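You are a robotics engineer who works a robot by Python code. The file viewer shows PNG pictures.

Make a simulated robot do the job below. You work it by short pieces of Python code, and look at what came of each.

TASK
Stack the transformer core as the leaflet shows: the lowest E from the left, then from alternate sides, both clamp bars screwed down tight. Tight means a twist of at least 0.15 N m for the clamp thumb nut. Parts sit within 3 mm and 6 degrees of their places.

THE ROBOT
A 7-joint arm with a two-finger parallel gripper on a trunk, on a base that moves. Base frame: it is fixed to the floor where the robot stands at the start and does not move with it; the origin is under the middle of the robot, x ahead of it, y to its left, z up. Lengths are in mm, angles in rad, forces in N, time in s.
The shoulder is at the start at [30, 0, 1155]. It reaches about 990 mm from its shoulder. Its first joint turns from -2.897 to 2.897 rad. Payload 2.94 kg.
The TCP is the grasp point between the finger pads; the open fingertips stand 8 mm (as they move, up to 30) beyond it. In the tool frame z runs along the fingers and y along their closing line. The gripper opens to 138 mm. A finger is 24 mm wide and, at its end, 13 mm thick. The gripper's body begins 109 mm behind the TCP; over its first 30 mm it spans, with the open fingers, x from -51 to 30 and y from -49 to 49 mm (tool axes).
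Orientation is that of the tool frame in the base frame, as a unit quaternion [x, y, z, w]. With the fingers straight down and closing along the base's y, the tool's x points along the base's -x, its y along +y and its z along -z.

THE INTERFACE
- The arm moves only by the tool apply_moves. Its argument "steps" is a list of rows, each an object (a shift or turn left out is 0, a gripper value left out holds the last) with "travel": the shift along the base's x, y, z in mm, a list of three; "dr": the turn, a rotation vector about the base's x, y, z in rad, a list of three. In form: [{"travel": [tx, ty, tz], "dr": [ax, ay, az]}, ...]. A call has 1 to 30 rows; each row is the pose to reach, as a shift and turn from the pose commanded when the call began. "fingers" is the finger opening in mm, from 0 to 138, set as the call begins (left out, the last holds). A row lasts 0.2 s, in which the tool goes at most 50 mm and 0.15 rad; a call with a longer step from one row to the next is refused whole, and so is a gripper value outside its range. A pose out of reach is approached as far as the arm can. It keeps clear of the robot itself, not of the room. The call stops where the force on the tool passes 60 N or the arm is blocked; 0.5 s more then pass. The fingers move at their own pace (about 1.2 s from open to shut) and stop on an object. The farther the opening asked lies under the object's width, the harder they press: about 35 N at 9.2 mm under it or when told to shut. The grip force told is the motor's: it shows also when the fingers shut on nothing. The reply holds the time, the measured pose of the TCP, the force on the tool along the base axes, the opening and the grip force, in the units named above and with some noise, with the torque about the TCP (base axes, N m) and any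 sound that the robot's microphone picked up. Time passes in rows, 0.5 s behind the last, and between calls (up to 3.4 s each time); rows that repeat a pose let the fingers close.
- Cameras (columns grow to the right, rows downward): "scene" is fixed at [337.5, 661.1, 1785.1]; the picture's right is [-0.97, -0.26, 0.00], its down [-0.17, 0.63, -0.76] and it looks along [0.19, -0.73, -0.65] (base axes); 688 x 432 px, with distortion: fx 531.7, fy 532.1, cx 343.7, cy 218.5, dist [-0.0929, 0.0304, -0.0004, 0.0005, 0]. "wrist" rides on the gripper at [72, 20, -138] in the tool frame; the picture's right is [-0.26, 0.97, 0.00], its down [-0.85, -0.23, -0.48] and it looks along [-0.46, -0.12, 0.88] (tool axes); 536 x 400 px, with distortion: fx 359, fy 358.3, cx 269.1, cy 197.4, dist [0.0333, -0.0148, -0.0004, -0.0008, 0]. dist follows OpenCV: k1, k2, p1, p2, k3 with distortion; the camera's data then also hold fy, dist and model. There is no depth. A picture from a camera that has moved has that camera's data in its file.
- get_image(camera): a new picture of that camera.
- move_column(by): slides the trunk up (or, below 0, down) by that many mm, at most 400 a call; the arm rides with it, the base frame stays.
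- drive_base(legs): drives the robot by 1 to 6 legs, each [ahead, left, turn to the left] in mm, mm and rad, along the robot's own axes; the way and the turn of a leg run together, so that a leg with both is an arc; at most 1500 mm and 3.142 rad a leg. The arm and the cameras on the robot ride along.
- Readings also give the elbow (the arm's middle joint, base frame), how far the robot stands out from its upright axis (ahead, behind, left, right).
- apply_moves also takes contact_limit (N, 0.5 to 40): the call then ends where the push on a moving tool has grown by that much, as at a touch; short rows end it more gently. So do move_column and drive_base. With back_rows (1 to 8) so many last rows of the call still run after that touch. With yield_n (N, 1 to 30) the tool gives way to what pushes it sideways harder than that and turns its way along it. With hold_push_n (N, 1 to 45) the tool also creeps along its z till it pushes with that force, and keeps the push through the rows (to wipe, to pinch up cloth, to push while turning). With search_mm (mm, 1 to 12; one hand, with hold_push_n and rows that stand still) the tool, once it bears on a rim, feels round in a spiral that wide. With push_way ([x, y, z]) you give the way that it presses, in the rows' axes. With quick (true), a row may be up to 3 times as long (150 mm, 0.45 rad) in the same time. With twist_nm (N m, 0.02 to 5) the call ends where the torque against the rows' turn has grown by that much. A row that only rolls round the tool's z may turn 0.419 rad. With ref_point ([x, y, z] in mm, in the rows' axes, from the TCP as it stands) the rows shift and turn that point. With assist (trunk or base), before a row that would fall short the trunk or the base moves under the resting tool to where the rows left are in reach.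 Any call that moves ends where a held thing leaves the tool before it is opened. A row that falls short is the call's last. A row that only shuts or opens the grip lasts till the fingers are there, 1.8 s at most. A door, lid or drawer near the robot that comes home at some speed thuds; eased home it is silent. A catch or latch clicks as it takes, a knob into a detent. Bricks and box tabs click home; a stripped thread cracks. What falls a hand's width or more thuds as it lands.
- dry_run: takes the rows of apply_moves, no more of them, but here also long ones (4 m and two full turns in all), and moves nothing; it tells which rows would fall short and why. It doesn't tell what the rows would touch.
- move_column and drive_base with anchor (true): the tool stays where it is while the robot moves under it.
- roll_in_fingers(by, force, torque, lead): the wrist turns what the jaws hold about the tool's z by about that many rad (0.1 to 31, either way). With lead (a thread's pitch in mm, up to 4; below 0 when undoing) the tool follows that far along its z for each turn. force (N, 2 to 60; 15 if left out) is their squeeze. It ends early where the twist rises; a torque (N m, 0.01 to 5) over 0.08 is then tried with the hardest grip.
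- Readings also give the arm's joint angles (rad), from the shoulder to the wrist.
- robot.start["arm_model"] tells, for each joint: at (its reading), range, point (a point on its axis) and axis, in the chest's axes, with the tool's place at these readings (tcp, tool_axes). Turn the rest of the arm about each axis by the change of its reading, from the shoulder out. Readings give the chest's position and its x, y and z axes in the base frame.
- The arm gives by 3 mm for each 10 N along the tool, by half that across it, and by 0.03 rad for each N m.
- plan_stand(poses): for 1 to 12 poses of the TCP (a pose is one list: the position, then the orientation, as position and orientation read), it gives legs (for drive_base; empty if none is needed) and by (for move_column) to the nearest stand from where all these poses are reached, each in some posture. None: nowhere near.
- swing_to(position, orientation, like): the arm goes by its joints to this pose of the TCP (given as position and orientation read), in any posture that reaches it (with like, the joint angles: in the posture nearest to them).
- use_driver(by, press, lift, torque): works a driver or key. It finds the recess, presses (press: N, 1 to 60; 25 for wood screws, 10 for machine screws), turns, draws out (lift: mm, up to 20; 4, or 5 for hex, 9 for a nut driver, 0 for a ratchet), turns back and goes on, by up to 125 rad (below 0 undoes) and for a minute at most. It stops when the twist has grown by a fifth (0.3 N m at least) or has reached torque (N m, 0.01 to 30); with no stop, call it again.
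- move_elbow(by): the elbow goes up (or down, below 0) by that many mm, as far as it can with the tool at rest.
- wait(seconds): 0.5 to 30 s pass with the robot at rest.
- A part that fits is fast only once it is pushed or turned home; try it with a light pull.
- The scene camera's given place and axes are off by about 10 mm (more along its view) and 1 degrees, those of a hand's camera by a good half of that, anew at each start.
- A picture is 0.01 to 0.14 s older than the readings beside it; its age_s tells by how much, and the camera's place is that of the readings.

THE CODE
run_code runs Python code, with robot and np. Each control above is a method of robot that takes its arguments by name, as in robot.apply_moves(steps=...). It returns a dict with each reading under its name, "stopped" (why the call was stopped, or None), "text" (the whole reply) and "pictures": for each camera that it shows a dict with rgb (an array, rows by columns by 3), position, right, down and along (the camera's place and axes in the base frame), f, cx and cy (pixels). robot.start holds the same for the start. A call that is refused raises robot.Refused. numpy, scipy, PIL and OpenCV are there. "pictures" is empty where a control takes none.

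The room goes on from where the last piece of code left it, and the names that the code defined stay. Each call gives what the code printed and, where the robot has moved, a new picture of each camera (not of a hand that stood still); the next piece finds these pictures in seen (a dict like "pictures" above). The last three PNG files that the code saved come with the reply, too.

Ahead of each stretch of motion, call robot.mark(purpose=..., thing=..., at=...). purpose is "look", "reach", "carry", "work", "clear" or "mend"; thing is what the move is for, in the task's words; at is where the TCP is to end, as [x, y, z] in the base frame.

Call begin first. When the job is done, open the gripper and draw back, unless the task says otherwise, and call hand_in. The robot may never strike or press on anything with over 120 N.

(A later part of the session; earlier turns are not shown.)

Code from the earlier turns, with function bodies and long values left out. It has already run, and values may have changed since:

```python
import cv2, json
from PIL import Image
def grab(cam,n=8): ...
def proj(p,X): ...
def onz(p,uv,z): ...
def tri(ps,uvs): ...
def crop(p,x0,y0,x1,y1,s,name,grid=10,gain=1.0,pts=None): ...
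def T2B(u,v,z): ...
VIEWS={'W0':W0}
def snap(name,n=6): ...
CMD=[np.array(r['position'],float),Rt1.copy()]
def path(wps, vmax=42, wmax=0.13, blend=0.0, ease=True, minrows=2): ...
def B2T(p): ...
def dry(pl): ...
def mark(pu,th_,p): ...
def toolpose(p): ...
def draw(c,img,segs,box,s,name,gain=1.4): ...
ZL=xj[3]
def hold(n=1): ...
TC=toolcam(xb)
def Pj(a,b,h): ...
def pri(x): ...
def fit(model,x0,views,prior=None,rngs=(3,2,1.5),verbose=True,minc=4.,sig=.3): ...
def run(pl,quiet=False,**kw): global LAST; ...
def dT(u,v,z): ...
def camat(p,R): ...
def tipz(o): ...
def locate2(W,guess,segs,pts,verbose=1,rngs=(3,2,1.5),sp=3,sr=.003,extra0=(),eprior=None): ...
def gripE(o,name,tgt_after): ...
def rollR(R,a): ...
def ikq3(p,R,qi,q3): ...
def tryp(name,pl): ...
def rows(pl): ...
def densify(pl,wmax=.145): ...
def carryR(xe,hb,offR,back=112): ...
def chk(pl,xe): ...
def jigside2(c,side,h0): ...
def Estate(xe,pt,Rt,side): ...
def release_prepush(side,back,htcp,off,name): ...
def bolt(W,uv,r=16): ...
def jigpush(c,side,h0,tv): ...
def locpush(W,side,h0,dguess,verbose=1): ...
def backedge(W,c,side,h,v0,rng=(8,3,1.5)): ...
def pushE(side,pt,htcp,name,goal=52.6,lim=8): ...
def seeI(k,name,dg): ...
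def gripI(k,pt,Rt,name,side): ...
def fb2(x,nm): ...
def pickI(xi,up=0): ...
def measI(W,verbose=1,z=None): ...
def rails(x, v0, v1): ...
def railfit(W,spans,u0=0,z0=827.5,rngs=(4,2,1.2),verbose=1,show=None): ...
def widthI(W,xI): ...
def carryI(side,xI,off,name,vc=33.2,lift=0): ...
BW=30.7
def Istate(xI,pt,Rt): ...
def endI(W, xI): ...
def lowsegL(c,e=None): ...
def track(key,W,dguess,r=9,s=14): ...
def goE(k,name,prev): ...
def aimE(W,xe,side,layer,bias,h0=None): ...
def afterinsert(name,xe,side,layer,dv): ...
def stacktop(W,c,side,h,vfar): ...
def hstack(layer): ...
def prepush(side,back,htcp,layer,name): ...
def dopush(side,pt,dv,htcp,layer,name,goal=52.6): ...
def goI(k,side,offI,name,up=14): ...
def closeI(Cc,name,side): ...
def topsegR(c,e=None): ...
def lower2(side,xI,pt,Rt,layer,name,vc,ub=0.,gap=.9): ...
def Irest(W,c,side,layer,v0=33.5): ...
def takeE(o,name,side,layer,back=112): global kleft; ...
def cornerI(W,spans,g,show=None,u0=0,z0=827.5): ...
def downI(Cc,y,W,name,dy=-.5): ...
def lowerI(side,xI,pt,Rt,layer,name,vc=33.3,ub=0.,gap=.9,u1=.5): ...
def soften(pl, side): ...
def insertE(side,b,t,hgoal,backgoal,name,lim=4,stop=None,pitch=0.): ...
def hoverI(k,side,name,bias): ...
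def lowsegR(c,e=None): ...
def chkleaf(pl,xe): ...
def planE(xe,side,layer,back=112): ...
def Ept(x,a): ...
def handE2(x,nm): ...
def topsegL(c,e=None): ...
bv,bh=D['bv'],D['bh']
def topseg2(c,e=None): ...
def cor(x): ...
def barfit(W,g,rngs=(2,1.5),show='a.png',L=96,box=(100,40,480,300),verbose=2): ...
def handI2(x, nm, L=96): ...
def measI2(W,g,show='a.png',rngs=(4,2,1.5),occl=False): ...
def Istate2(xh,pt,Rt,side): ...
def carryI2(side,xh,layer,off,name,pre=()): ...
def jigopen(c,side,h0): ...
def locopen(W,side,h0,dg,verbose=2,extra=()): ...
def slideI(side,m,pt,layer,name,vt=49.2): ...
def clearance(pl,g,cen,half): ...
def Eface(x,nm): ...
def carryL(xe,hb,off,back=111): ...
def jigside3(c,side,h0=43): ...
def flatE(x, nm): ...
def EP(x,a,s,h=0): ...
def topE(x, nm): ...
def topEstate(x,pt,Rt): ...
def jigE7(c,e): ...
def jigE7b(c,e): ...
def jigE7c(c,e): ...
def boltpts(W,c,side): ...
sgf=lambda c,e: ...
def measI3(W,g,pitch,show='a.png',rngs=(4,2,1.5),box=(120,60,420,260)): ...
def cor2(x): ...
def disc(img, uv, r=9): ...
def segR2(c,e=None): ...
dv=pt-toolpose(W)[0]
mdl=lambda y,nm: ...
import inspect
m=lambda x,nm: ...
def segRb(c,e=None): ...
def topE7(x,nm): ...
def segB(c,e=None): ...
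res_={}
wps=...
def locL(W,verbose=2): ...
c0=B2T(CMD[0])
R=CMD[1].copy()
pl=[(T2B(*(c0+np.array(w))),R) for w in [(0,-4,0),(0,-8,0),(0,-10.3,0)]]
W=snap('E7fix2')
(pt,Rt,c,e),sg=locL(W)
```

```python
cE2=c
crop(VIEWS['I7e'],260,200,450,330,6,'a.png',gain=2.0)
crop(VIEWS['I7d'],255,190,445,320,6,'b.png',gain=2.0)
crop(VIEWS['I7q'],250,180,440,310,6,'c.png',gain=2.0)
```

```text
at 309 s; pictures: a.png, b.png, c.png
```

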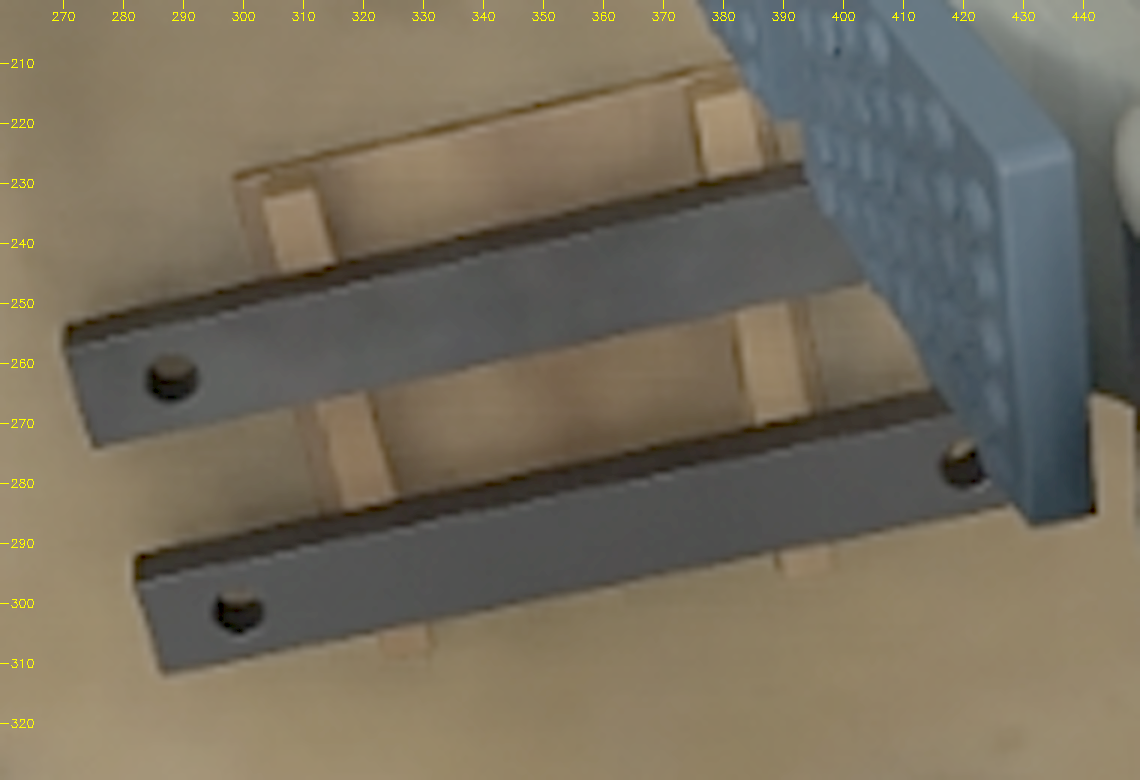

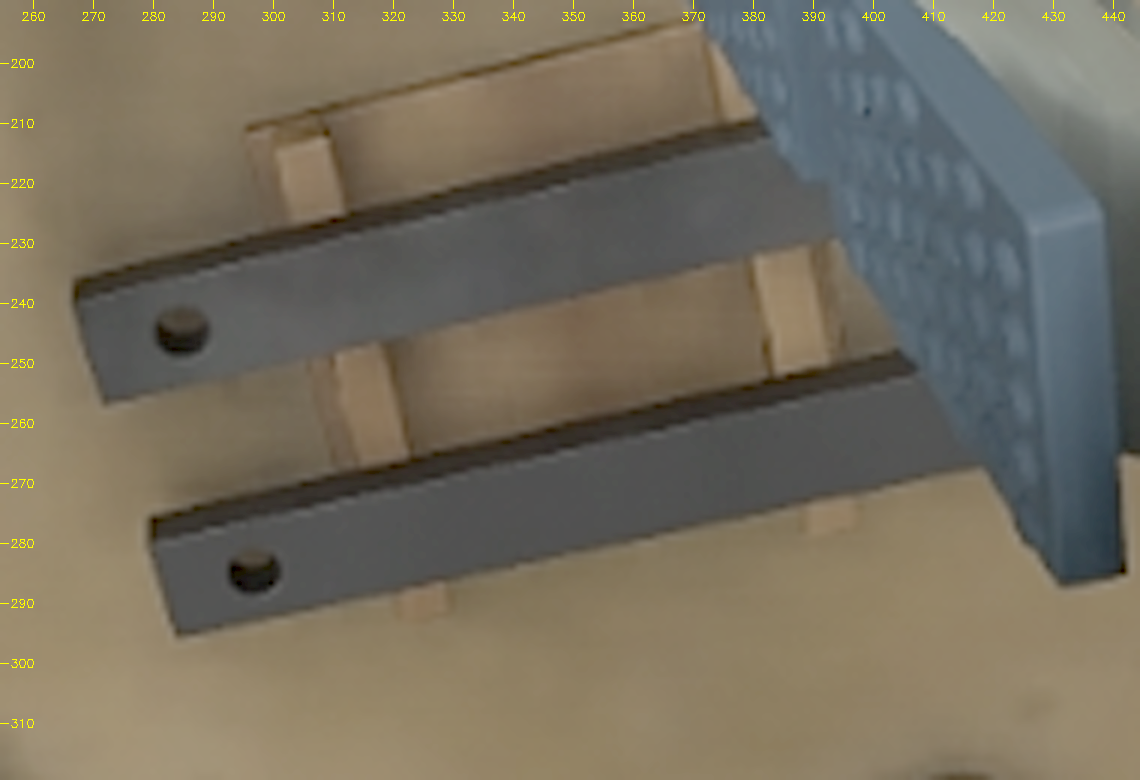

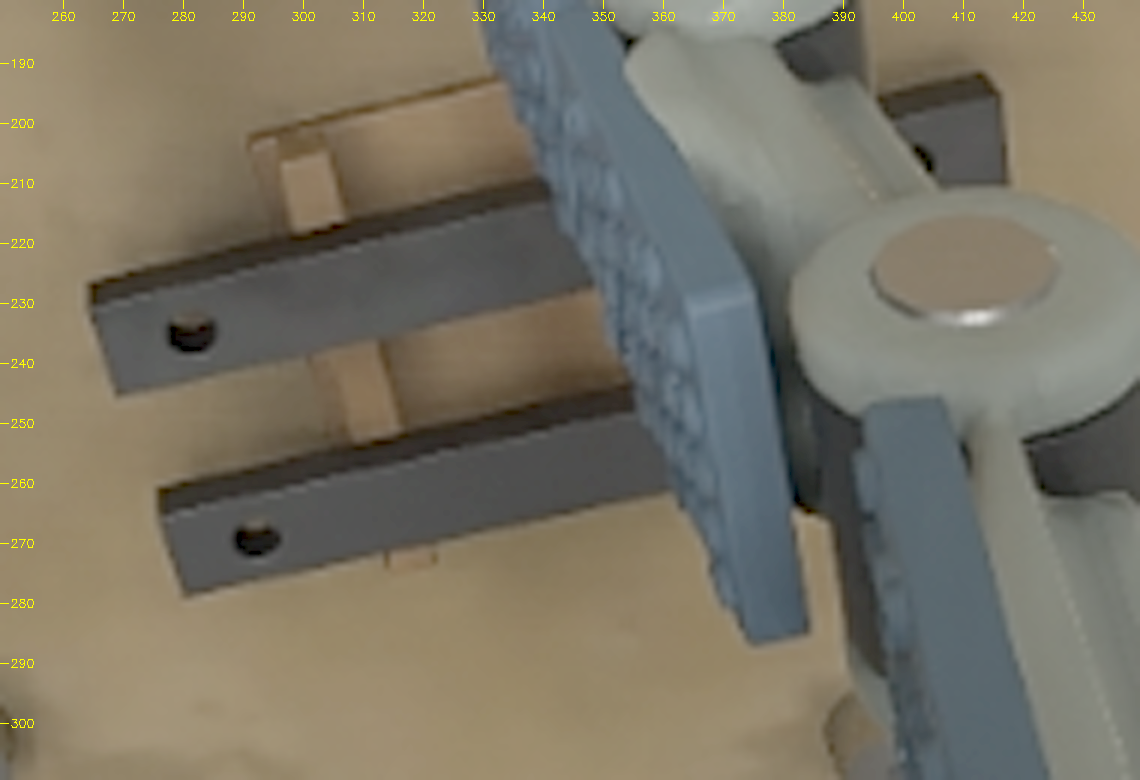

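```python
ce,cq=res_['I7e'][0],res_['I7q'][0]
for z in (836.3,834,832):
    print('z',z)
    for nm,cc,uv in [('A corner in',ce,(270.3,257.3)),('A corner out',ce,(274.7,274)),('A hole',ce,(288,262.3)),('B corner in',ce,(282.3,296.7)),('B out',ce,(286.3,311.8)),('B hole',ce,(299.2,301.2)),('B hole far',ce,(420.3,277)),
        ('q A in',cq,(264.6,231)),('q A out',cq,(268.8,245.3)),('q A hole',cq,(281.3,234.8)),('q A far in',cq,(415.6,195.5)),('q B hole',cq,(292.2,269)),('E2 B hole',cE2,(315.5,343.5))]:
        print('  ',nm,B2T(onz(cc,uv,z)).round(1)[0])
print(B2T(tri([ce,cE2],[(299.2,301.2),(315.5,343.5)])) if True else '')
```

```text
z 836.3
   A corner in [ -24.2 -141.   836.3]
   A corner out [ -24.7 -157.5  836.3]
   A hole [ -11.  -149.3  836.3]
   B corner in [ -24.2 -181.2  836.3]
   B out [ -24.7 -197.4  836.3]
   B hole [ -11.1 -189.4  836.3]
   B hole far [  92.9 -190.4  836.3]
   q A in [ -24.4 -142.6  836.3]
   q A out [ -24.9 -158.4  836.3]
   q A hole [ -11.3 -150.5  836.3]
   q A far in [ 106.3 -142.6  836.3]
   q B hole [ -10.9 -190.5  836.3]
   E2 B hole [ -11.7 -189.8  836.3]
z 834
   A corner in [ -24.5 -142.3  834. ]
   A corner out [ -25.1 -158.9  834. ]
   A hole [ -11.3 -150.7  834. ]
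   B corner in [ -24.6 -182.8  834. ]
   B out [ -25.1 -199.1  834. ]
   B hole [ -11.4 -191.   834. ]
   B hole far [  93.6 -192.1  834. ]
   q A in [ -24.8 -144.1  834. ]
   q A out [ -25.3 -160.   834. ]
   q A hole [ -11.6 -152.   834. ]
   q A far in [ 107. -144.  834.]
   q B hole [ -11.2 -192.4  834. ]
   E2 B hole [ -12.  -192.5  834. ]
z 832
   A corner in [ -24.9 -143.4  832. ]
   A corner out [ -25.5 -160.1  832. ]
   A hole [ -11.6 -151.8  832. ]
   B corner in [ -24.9 -184.2  832. ]
   B out [ -25.5 -200.7  832. ]
   B hole [ -11.6 -192.5  832. ]
   B hole far [  94.1 -193.6  832. ]
   q A in [ -25.2 -145.4  832. ]
   q A out [ -25.6 -161.4  832. ]
   q A hole [ -11.8 -153.4  832. ]
   q A far in [ 107.7 -145.3  832. ]
   q B hole [ -11.4 -194.1  832. ]
   E2 B hole [ -12.2 -195.   832. ]
Traceback (most recent call last):
  File "code194", line 7, in <module>
    print(B2T(tri([ce,cE2],[(299.2,301.2),(315.5,343.5)])) if True else '')
          ~~~^^^^^^^^^^^^^^^^^^^^^^^^^^^^^^^^^^^^^^^^^^^^^
  File "code8", line 34, in B2T
    p=np.array(p,float);d=p-np.array([J[0],J[1],0]);return np.stack([d@U,d@V,d@Z],-1)
ValueError: setting an array element with a sequence. The requested array has an inhomogeneous shape after 1 dimensions. The detected shape was (2,) + inhomogeneous part.
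at 309 s; pictures: none, as the robot has not moved
```

```python
S=grab('scene',10)
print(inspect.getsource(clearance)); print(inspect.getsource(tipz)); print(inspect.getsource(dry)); print(TC['position'])
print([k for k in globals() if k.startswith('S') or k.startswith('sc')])
crop(S,310,130,440,280,7,'a.png',gain=1.5)
```

```text
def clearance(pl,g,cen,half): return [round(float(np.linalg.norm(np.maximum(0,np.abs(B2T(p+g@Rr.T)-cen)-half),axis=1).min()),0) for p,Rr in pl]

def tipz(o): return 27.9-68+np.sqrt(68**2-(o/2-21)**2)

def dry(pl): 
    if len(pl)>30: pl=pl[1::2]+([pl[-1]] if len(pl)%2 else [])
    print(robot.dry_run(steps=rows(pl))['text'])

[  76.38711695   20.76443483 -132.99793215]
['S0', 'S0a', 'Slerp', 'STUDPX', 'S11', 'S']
at 309 s; pictures: a.png
```

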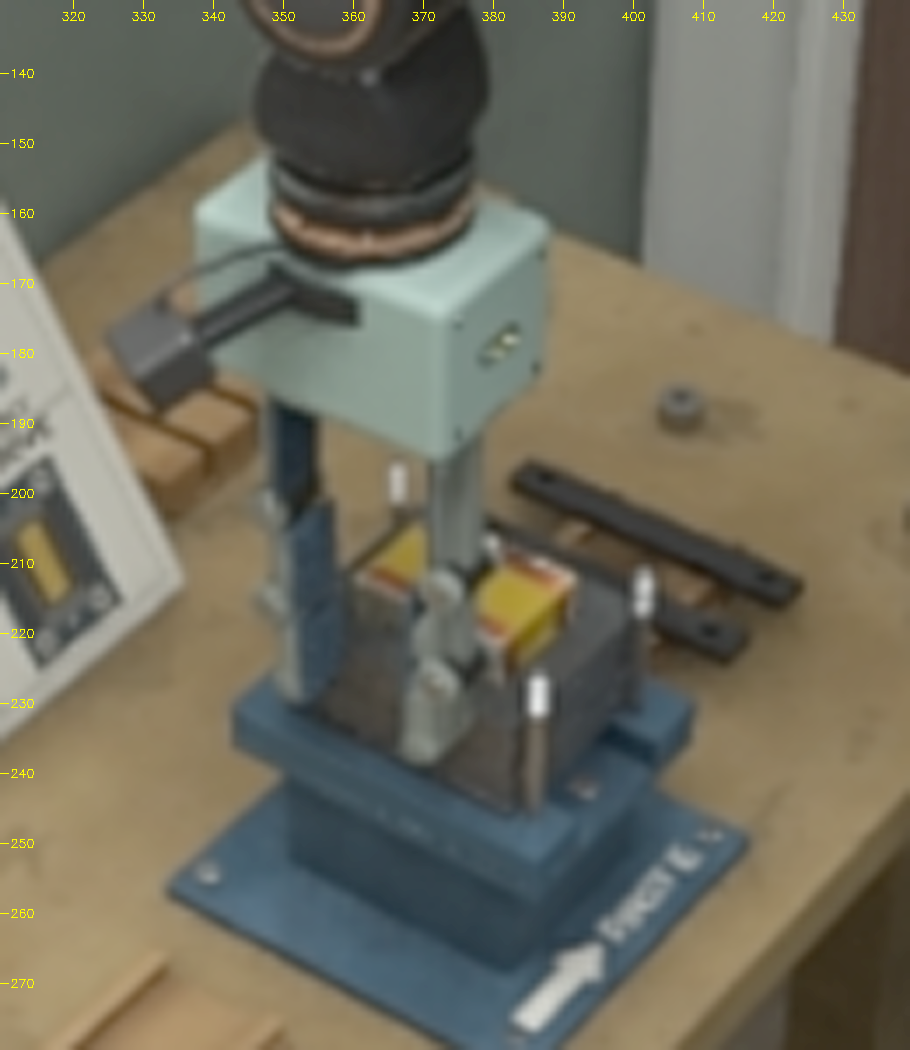

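```python
ks=['I2u','I3low','I3r','I4low','I4r','I5low','I5r','I6x','I7d']
ims=[]
for k in ks:
    im=(255*(VIEWS[k]['rgb'][0:300,60:460]/255.)**(1/1.4)).astype(np.uint8).copy();cv2.putText(im,k,(5,20),0,.6,(255,255,0),2);ims.append(im)
M=np.vstack([np.hstack(ims[i:i+3]) for i in (0,3,6)])
Image.fromarray(cv2.resize(M,None,fx=1.25,fy=1.25,interpolation=cv2.INTER_CUBIC)).save('a.png')
ks=['E2f','E lamination 3f','fourth Ef','fifth Ef','sixth Ef','E6g']
ims=[]
for k in ks:
    im=(255*(VIEWS[k]['rgb'][60:360,100:500]/255.)**(1/1.6)).astype(np.uint8).copy();cv2.putText(im,k,(5,20),0,.6,(255,255,0),2);ims.append(im)
M=np.vstack([np.hstack(ims[i:i+3]) for i in (0,3)])
Image.fromarray(cv2.resize(M,None,fx=1.25,fy=1.25,interpolation=cv2.INTER_CUBIC)).save('b.png')
```

```text
at 309 s; pictures: a.png, b.png
```

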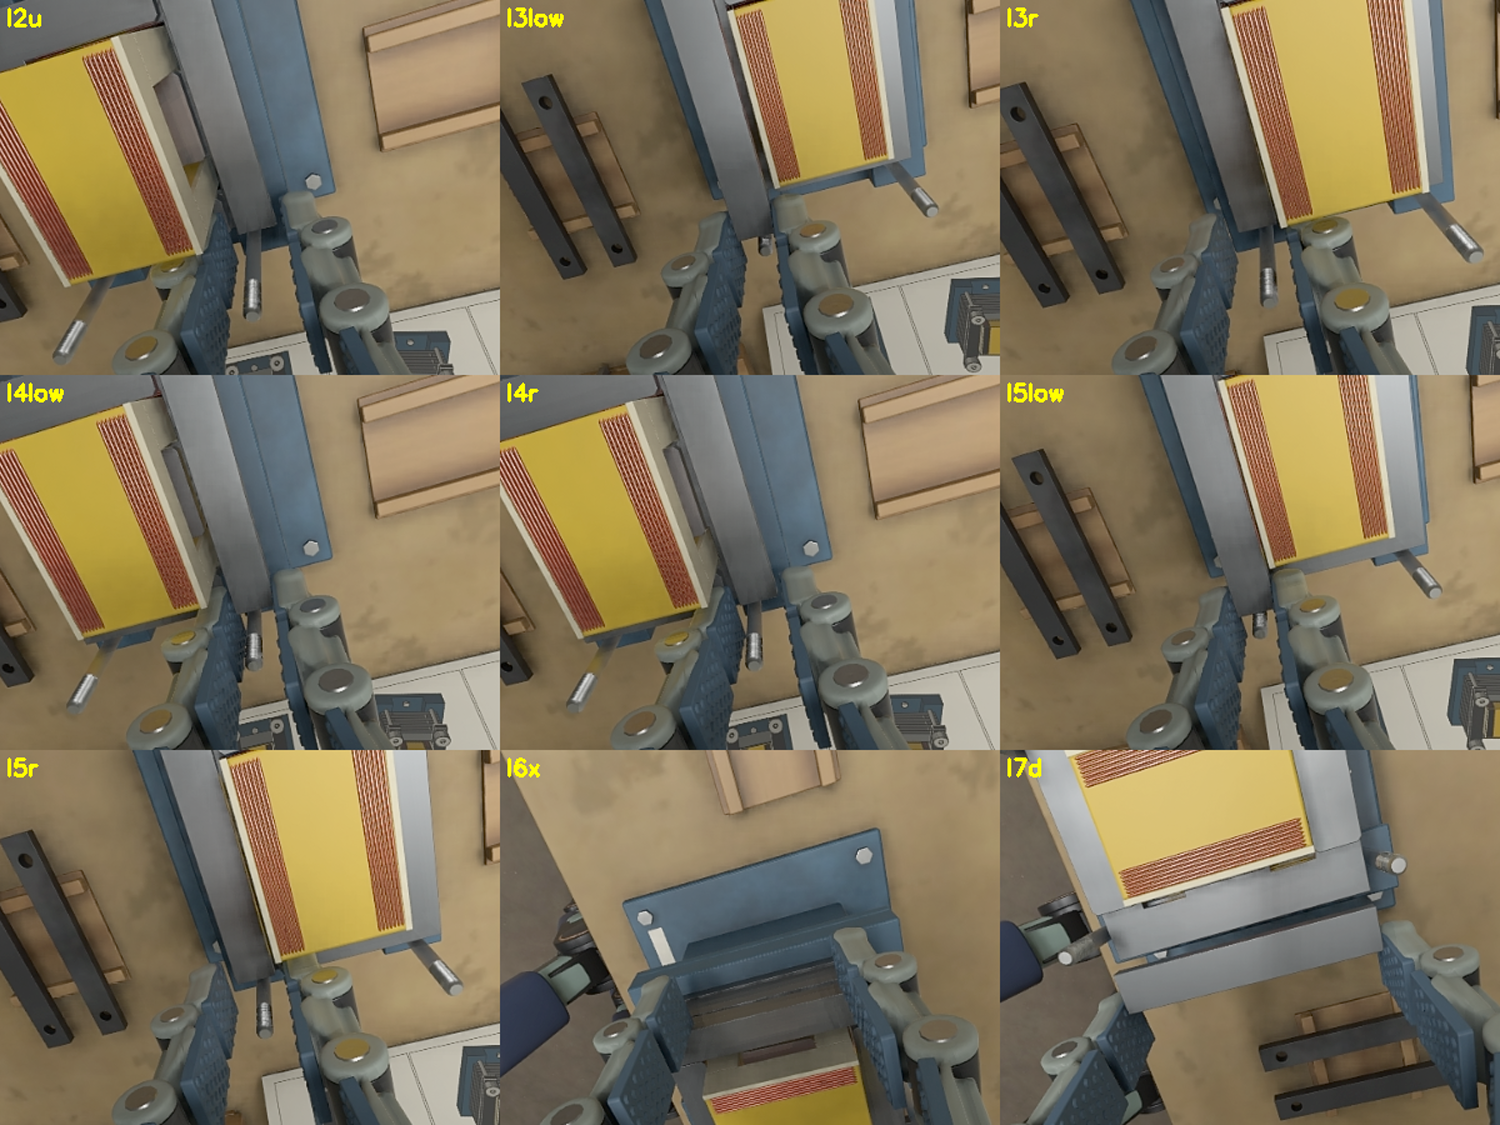

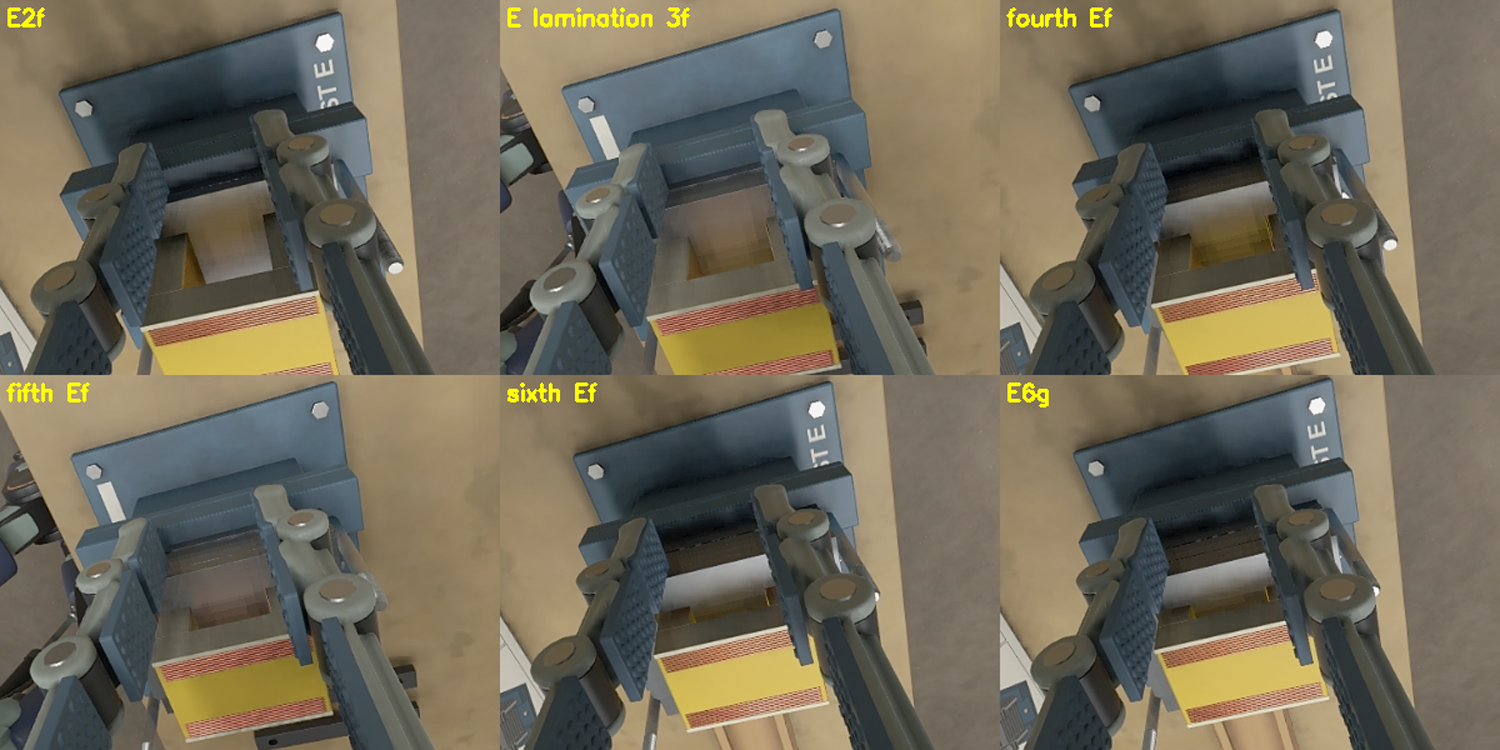

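```python
Wk=VIEWS['I7d']
crop(Wk,90,40,420,210,3.5,'b.png',gain=1.3)
P=[(Pj(-52,-32,65.45),np.array([113,166.])),(Pj(52,-32,65.45),np.array([379.2,92.]))]
pt,Rt,ck,e=locate2(Wk,toolpose(Wk)[0]+dv,segB,P,verbose=2,sr=.006)
print(backedge(Wk,ck,-1,36.25,40,rng=(5,3,1.5)))
draw(ck,Wk['rgb'],[(Pj(-48,-40,36.25),Pj(48,-40,36.25)),(Pj(16,-24,36.25),Pj(32,-24,36.25))]+segB(0),(90,40,420,210),3.5,'b.png',gain=1.3)
crop(VIEWS['E6g'],200,150,360,290,7,'a.png',gain=2.6)
```

```text
loc 73 med|r| 0.16 {0: 0.16, 2: 0.0, 3: 0.17}
pts [[-0.3, -0.6], [-0.1, -0.6]]
tool [-9.4000e-01 -6.9980e+01  9.5885e+02] off [  -0.64 -119.68   -8.65] rot [ 0.1429  0.005  -0.0075] vs reading [ 1.29  1.84 -1.24] [-0.0008  0.0012 -0.0013]
[ 4.22267425e+01 -6.27048089e-03]
at 309 s; pictures: b.png, a.png
```

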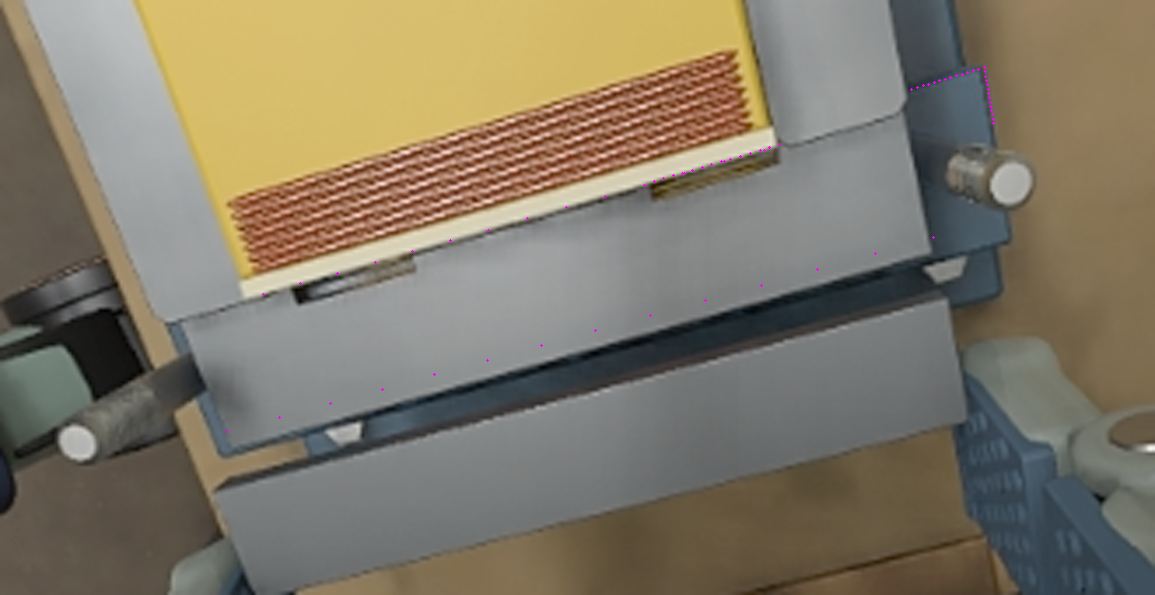

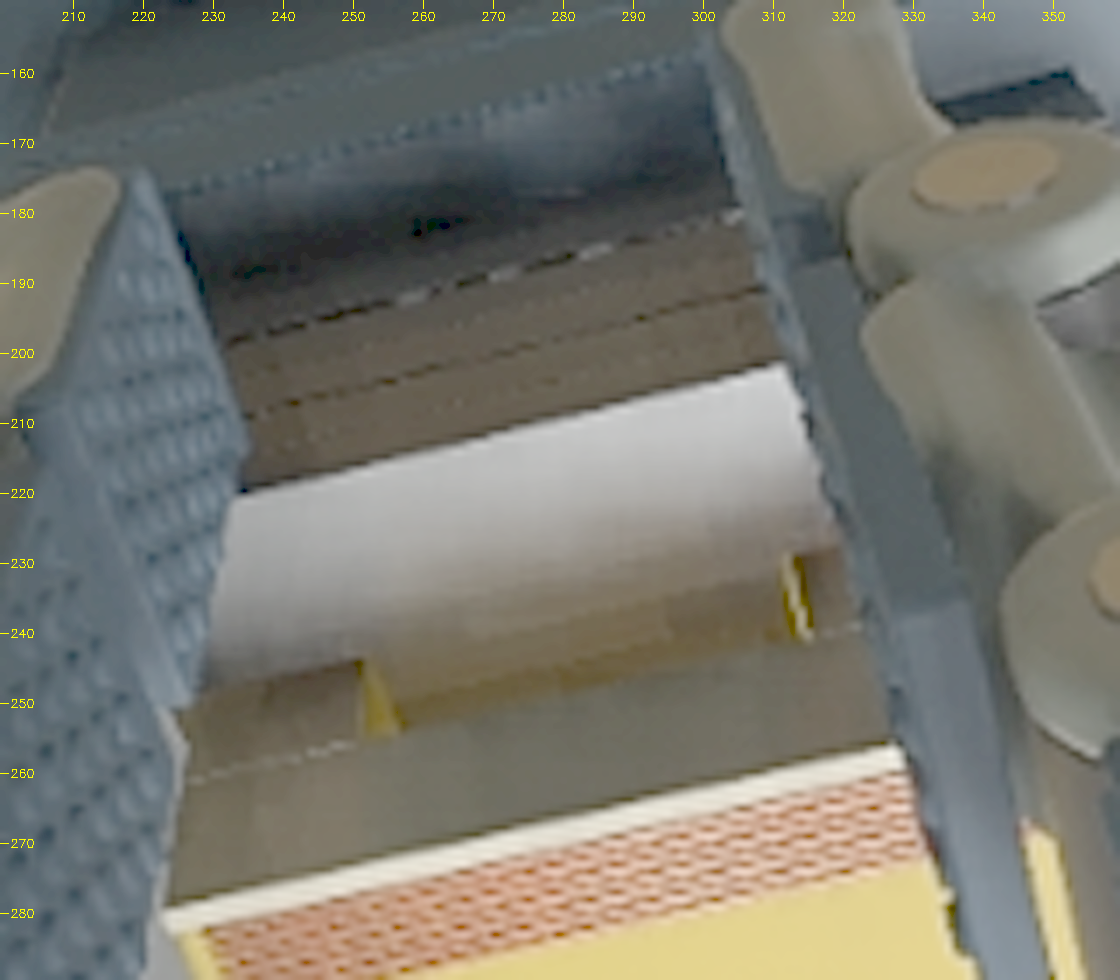

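```python
R=CMD[1].copy()
tgt=T2B(27,-119,955)
ct=camat(tgt+dv,R)
print(B2T(ct['position']).round(1),[proj(ct,Pj(a,-40,36)).round() for a in(-48,0,48)],proj(ct,Pj(-30,-22.67,58.3)).round(),proj(ct,T2B(-24,-150,836)).round(),proj(ct,T2B(106,-150,836)).round())
wps=[(T2B(-.3,55,980),R),(T2B(0,44,1000),R),(T2B(2,0,1005),R),(T2B(10,-60,998),R),(tgt,R)]
pl=path(wps,blend=1,vmax=34)
print(np.array([B2T(p[0]) for p in pl]).round(1))
dry(pl+path([(T2B(41,-150,838),R)])[-1:])
```

```text
[  50.3  -40.8 1086.5] [array([[20., 75.]]), array([[135.,  40.]]), array([[257.,   2.]])] [[-3. 14.]] [[210. 187.]] [[377. 144.]]
[[-3.0000e-01  5.4700e+01  9.8300e+02]
 [ 2.0000e-01  3.6000e+01  1.0020e+03]
 [ 1.9000e+00  7.0000e-01  1.0050e+03]
 [ 5.3000e+00 -3.3000e+01  1.0027e+03]
 [ 1.1000e+01 -6.4300e+01  9.9690e+02]
 [ 1.8000e+01 -9.1900e+01  9.8200e+02]
 [ 2.3900e+01 -1.1090e+02  9.6440e+02]
 [ 2.7000e+01 -1.1900e+02  9.5500e+02]]
every row is in reach
at 309 s; pictures: scene, wrist
```

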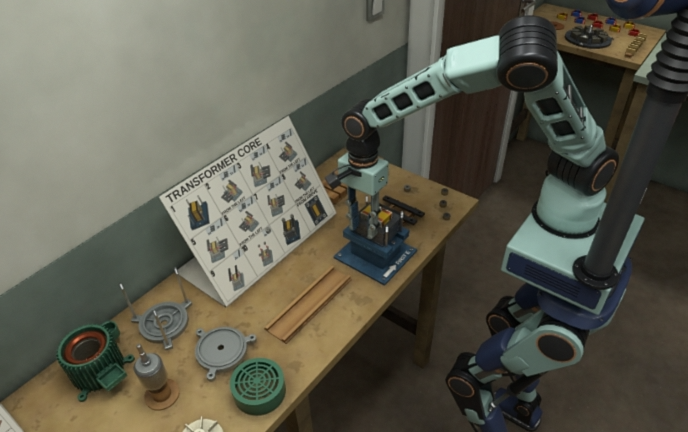

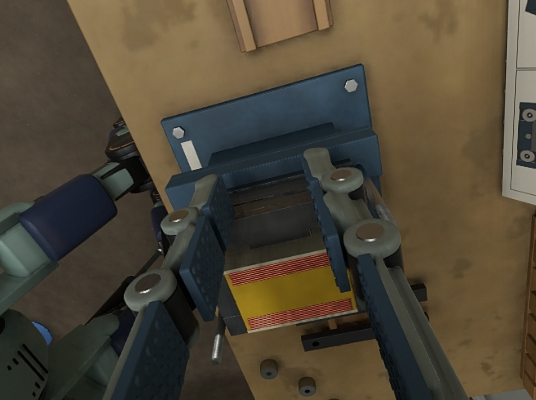

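```python
mark('reach','first clamp bar',tgt)
r=run(pl,fingers=138)
W=snap('B1a')
crop(W,0,0,330,140,3.6,'b.png',gain=1.4)
```

```text
t 311.1 stop None cmd [  27. -119.  955.] read-cmd [-1.5  0.9  1.1] F [-0.5 -0.1  0.3] tq [0.02, 0.0, 0.01] open 138.0 0.1 q [-0.91, 0.55, -0.88, 2.06, 0.59, 0.82, 1.24]
at 311 s; pictures: scene, wrist, b.png
```

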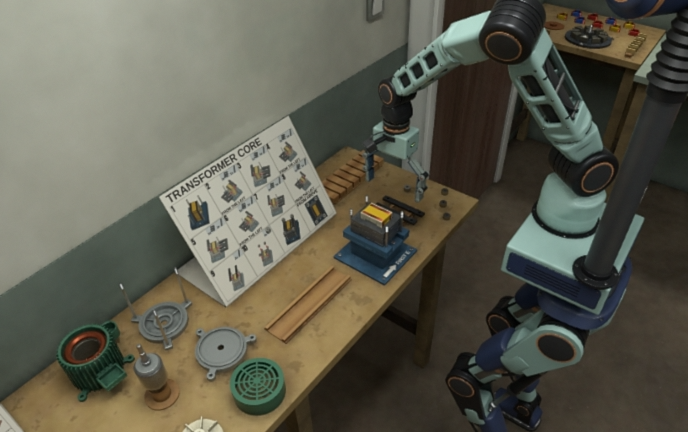

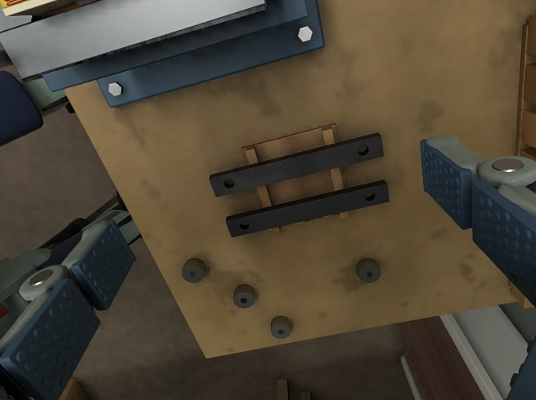

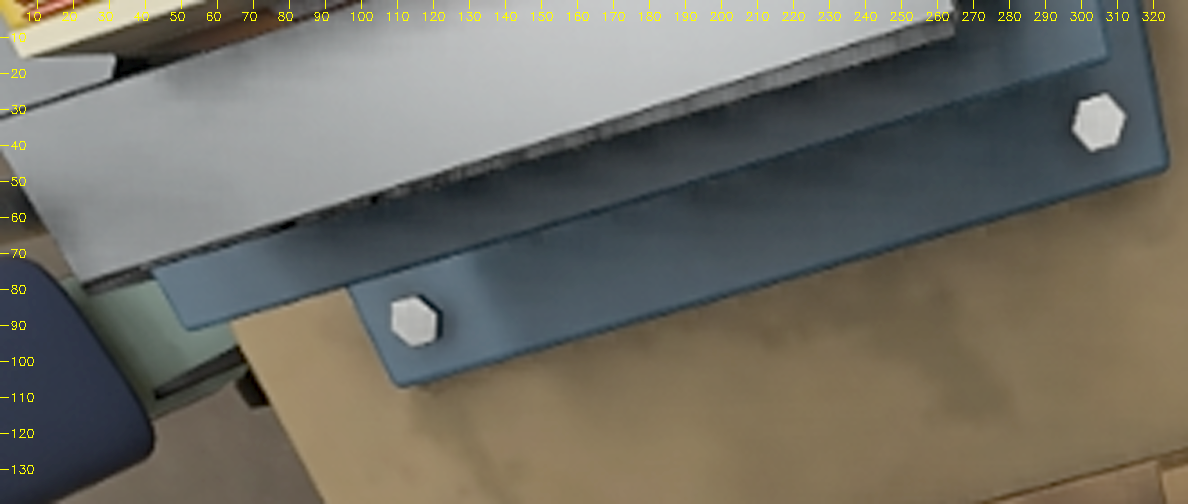

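```python
W=VIEWS['B1a']
g=toolpose(W)[0]+dv;c=camat(g,toolpose(W)[1]);pts=[]
for a in(-68,68):
    X=Pj(a,-63,-73.7);uv=bolt(W,proj(c,X)[0]);pts.append((X,uv))
pts.append((Pj(-BW,-bv,bh),np.array([5.3,15.2])))
sg=lambda c,e:[(Pj(-65.7,-49.5,0),Pj(65.7,-49.5,0),.03,.97),(Pj(-65.7,-49.5,0),Pj(-65.7,-42,0),0.1,.9),(Pj(65.7,-49.5,0),Pj(65.7,-40,0),0.1,.9),(Pj(-BW,-bv,bh),Pj(-20,-bv,bh),0.1,.9)]
pt,Rt,c,e=locate2(W,g,sg,pts,2,rngs=(5,3,1.5),sp=2,sr=.003)
cB1a=c
print(B2T(c['position'])-[0,0,ZL])
for nm,uv,h in [('I7 near corner',(22.5,78),42.3),('I7 far corner',(264.5,2.5),42.3),('strip far corner',(264.5,9.3),36.2),('strip near',(23.5,81),36.2),('I7 inner',(10,29),42.3)]:
    print(nm,(B2T(onz(c,uv,ZL+h))-[0,0,ZL]).round(2))
crop(W,180,0,280,50,11,'a.png',gain=1.4);crop(W,0,40,100,100,11,'b.png',gain=1.6)
```

```text
loc 119 med|r| 0.17 {0: 0.01, 1: 0.18, 2: 0.97, 3: -0.59}
pts [[-0.1, 0.0], [-0.2, -0.3], [0.0, 0.2]]
tool [  27.47 -116.36  953.74] off [ 0.47  2.64 -1.26] rot [0.0043 0.0076 0.002 ] vs reading [ 1.64  1.99 -0.76] [ 0.0013  0.0017 -0.0025]
[ 48.87027503 -40.43446589 185.97392532]
I7 near corner [[-47.1  -40.53  42.3 ]]
I7 far corner [[ 48.06 -39.8   42.3 ]]
strip far corner [[ 47.44 -41.86  36.2 ]]
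strip near [[-51.45 -41.64  36.2 ]]
I7 inner [[-41.66 -24.64  42.3 ]]
at 311 s; pictures: a.png, b.png
```

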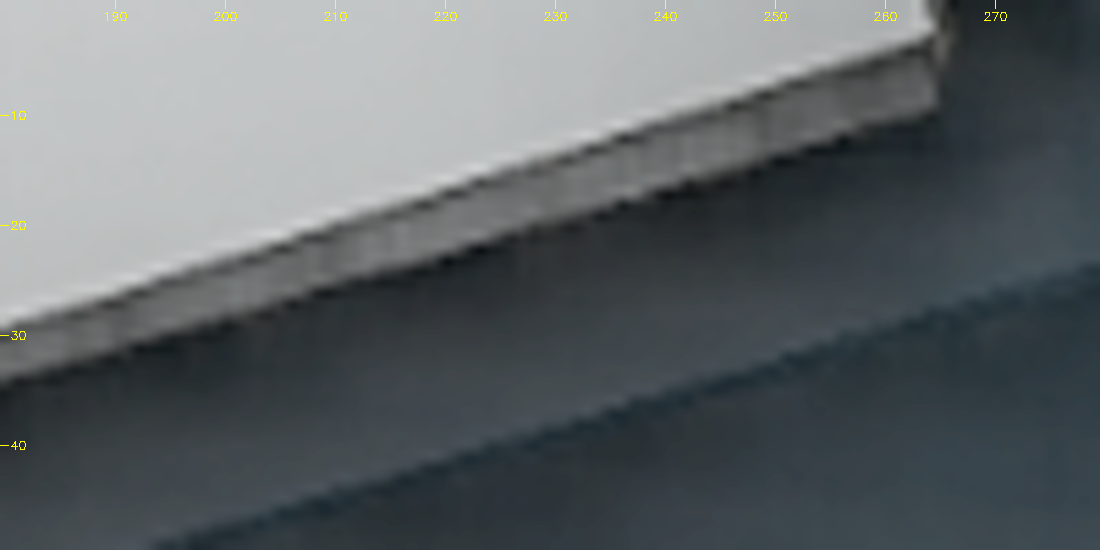

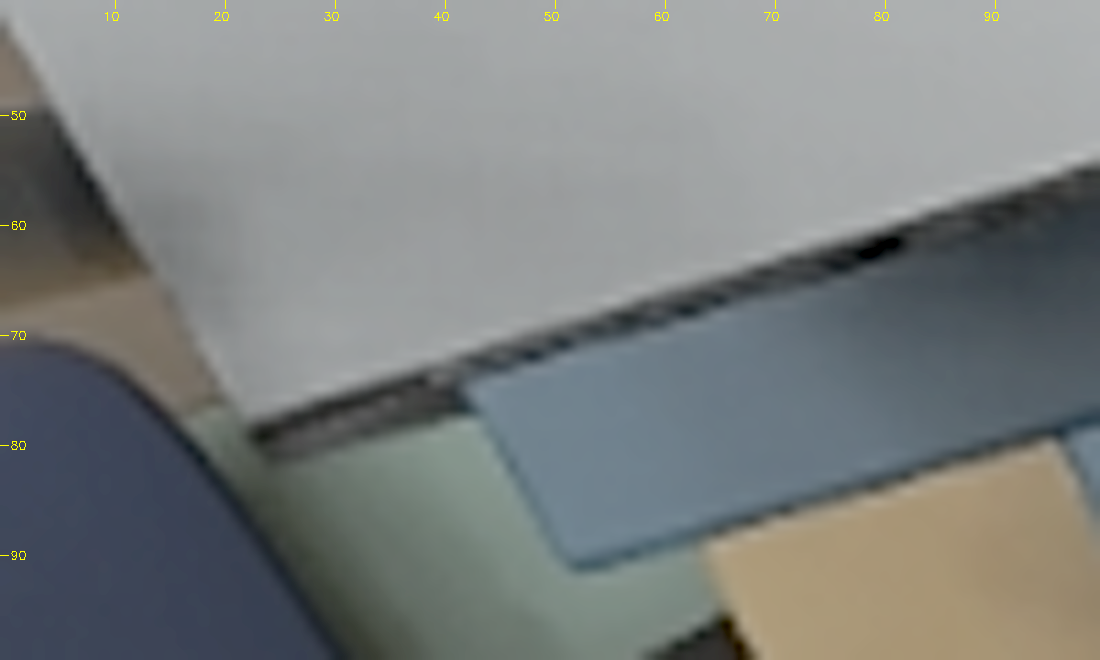

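```python
def barM(x,nm=0,arc=(.5,2.64)):
    # u,v,ztop,yaw,L,w,rhole ; top outline, far arcs of holes, lower near edge
    c_,s_=np.cos(x[3]),np.sin(x[3]);P=lambda a,b,dz=0:T2B(x[0]+c_*a-s_*b,x[1]+s_*a+c_*b,x[2]+dz);l,w=x[4]/2,x[5]/2
    S=[(P(-l,-w),P(l,-w)),(P(-l,w),P(l,w)),(P(-l,-w),P(-l,w),.15,.85),(P(l,-w),P(l,w),.15,.85),(P(-l,w,-x[7]),P(l,w,-x[7]))]
    for a in(-52,52):
        th=np.linspace(np.pi-.3,2*np.pi+.3,5)
        for t0,t1 in zip(th[:-1],th[1:]):
            k=1.03;S.append((P(a+k*x[6]*np.cos(t0),k*x[6]*np.sin(t0)),P(a+k*x[6]*np.cos(t1),k*x[6]*np.sin(t1)),.1,.9))
    return S
for v0 in(-150.2,-190.3):
    x=fit(barM,[41,v0,836.3,0,130.7,16,3.6,6],[('B',cB1a,W['f32']),('e',res_['I7e'][0],VIEWS['I7e']['f32'])][:1],rngs=(2.5,1.5,1.2),verbose=2,minc=2,prior=lambda x:np.r_[(x[2]-836.3)/2]);print(x.round(2))
    if v0>-160: xA=x
    else: xB=x
draw(cB1a,W['rgb'],barM(xA)+barM(xB),(190,120,410,250),5,'a.png',gain=2)
```

```text
B 201 med|r| 0.07 {0: 0.01, 1: 0.0, 2: -0.06, 3: -0.12, 4: 0.0, 5: -0.11, 6: 0.11, 7: 0.23, 8: 0.09, 9: -0.48, 10: -0.21, 11: 0.27, 12: 0.04}
[  40.02 -150.29  835.61   -0.    131.86   16.95    3.84    7.09]
B 187 med|r| 0.07 {0: -0.01, 1: 0.01, 2: -0.09, 3: -0.09, 4: -0.01, 5: -0.05, 6: -0.14, 7: 0.16, 8: -0.17, 9: -0.27, 10: -0.02, 11: 0.14, 12: 0.12}
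[  39.95 -190.32  835.32   -0.    131.84   16.97    3.79    6.96]
at 311 s; pictures: a.png
```

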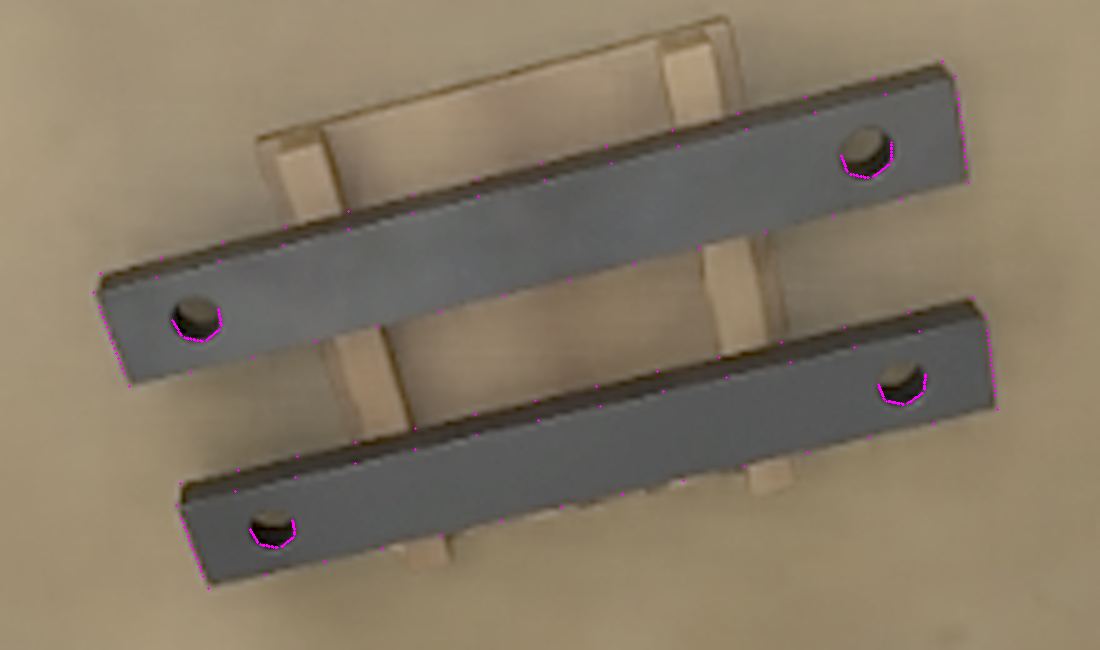

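```python
R=CMD[1].copy();off=np.array([0.5,2.4,-1.0])
t1=np.array([40,-150.2,855])-off
pl=path([(T2B(t1[0]-1,t1[1]+4,890),R),(T2B(*t1),R)],blend=1,vmax=34)
print(np.array([B2T(p[0]) for p in pl]).round(1))
mark('reach','first clamp bar',T2B(40,-150.2,839))
r=run(pl)
W=snap('B1b')
def locbar(W,xb,guess,show='a.png',both=None):
    sg=lambda c,e:barM(xb)[:4]+barM(xb)[5:]+(barM(both)[:4] if both is not None else [])
    pt,Rt,c,e=locate2(W,guess,sg,[],2,rngs=(6,3,1.5),sp=3,sr=.002)
    if show: draw(c,W['rgb'],sg(c,0),(60,60,536,340),2.4,show,gain=1.8)
    return pt,Rt,c
xA[4:7]=xB[4:7]=[131.5,16.6,3.8]
pt,Rt,c=locbar(W,xA,CMD[0]+dT(*off),both=xB)
```

```text
[[  30.2 -127.   943.2]
 [  35.3 -139.9  918.7]
 [  38.3 -148.   893. ]
 [  39.5 -152.   865.9]
 [  39.5 -152.6  856. ]]
t 312.4 stop None cmd [  39.5 -152.6  856. ] read-cmd [ 0.3 -0.5 -1.8] F [ 0.6  0.  -0.6] tq [0.02, 0.05, -0.01] open 138.0 0.0 q [-0.65, 0.74, -0.66, 2.05, 0.8, 0.62, 1.0]
loc 401 med|r| 0.17 {0: -0.24, 1: 0.1, 2: -0.11, 3: 0.11, 4: -0.09, 5: -0.04, 6: -0.06, 7: -0.23, 8: -1.08, 9: -0.43, 10: 0.28, 11: 0.41, 12: -0.14, 13: 0.23, 14: -0.14, 15: -0.04}
tool [  39.74 -151.13  853.07] off [ 0.24  1.47 -2.93] rot [0.0029 0.0047 0.0028] vs reading [-0.01  1.48 -1.37] [ 0.0023  0.0005 -0.0017]
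at 312 s; pictures: scene, wrist, a.png
```

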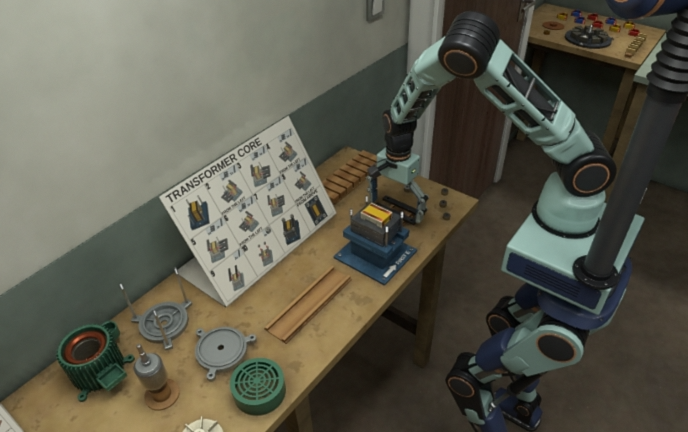

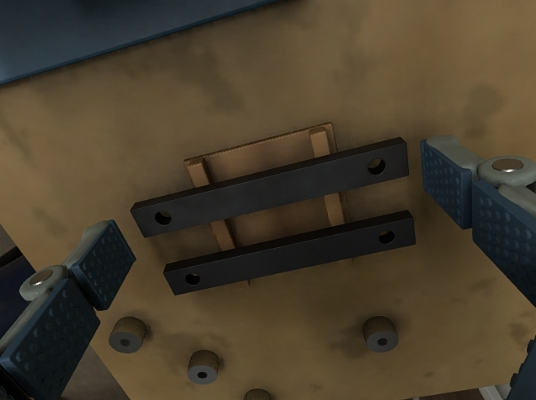

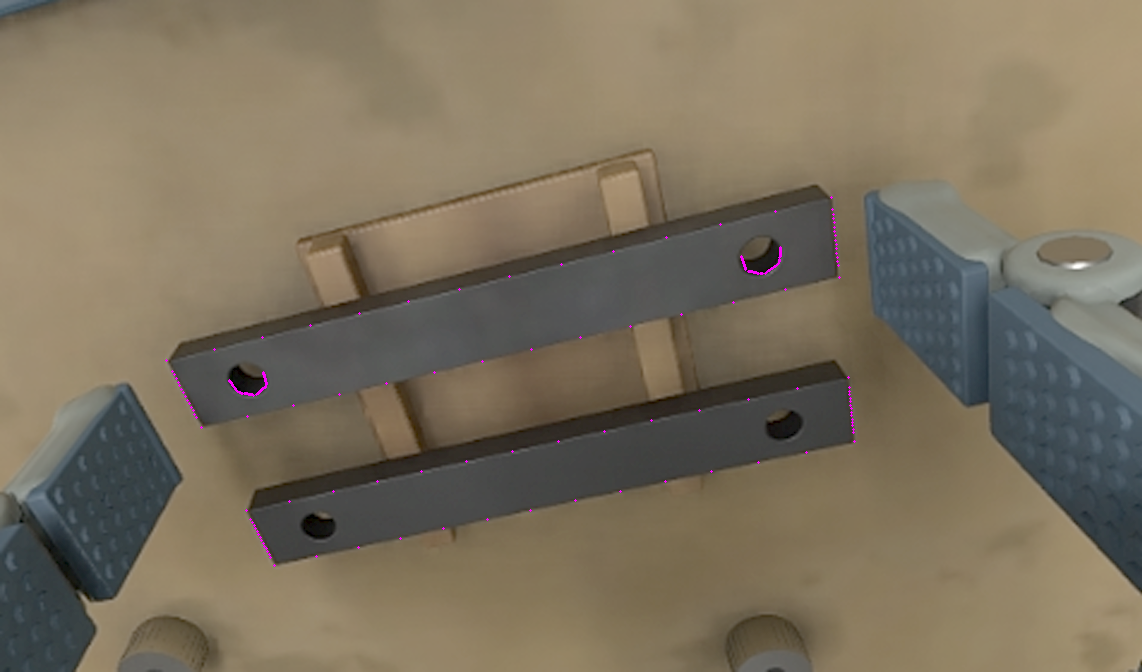

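```python
c0=B2T(CMD[0]);R=CMD[1].copy()
d=np.array([40,-150.2,836.5])-B2T(pt);print(d)
pl=[(T2B(*(c0+d*s)),R) for s in (.3,.6,.85,1)]
r=run(pl,contact_limit=6)
W=snap('B1c')
pt,Rt,c=locbar(W,xA,CMD[0]+dT(.3,1.5,-2.9),both=xB)
if not r['stopped'] and abs(B2T(pt)[0]-40)<1.5:
    r=run(hold(2),fingers=115)
    W=snap('B1d')
```

```text
[  0.25940681   0.9341313  -16.57030335]
t 313.7 stop None cmd [  39.8 -151.7  839.4] read-cmd [-0.6 -0.5  0.4] F [-0.9 -0.2 -0.1] tq [-0.01, 0.01, 0.04] open 138.0 0.1 q [-0.62, 0.78, -0.63, 2.05, 0.83, 0.59, 0.98]
loc 429 med|r| 0.17 {0: -0.2, 1: 0.11, 2: -0.24, 3: 0.13, 4: -0.23, 5: -0.09, 6: -0.11, 7: -0.1, 8: -1.16, 9: -0.57, 10: 0.32, 11: 0.56, 12: -0.15, 13: 0.21, 14: -0.04, 15: 0.06}
tool [  39.96 -150.14  838.17] off [ 0.2   1.52 -1.26] rot [0.004  0.0033 0.0023] vs reading [-0.13  1.35 -1.41] [ 0.003   0.0003 -0.0018]
t 314.7 stop None cmd [  39.8 -151.7  839.4] read-cmd [ 0.2 -1.1  0.2] F [-0.6  0.1  0.9] tq [0.02, 0.1, 0.0] open 132.2 35.1 q [-0.62, 0.78, -0.63, 2.05, 0.82, 0.6, 0.98]
['mean force: [-0.16, -0.08, 0.72]']
at 315 s; pictures: scene, wrist, a.png
```

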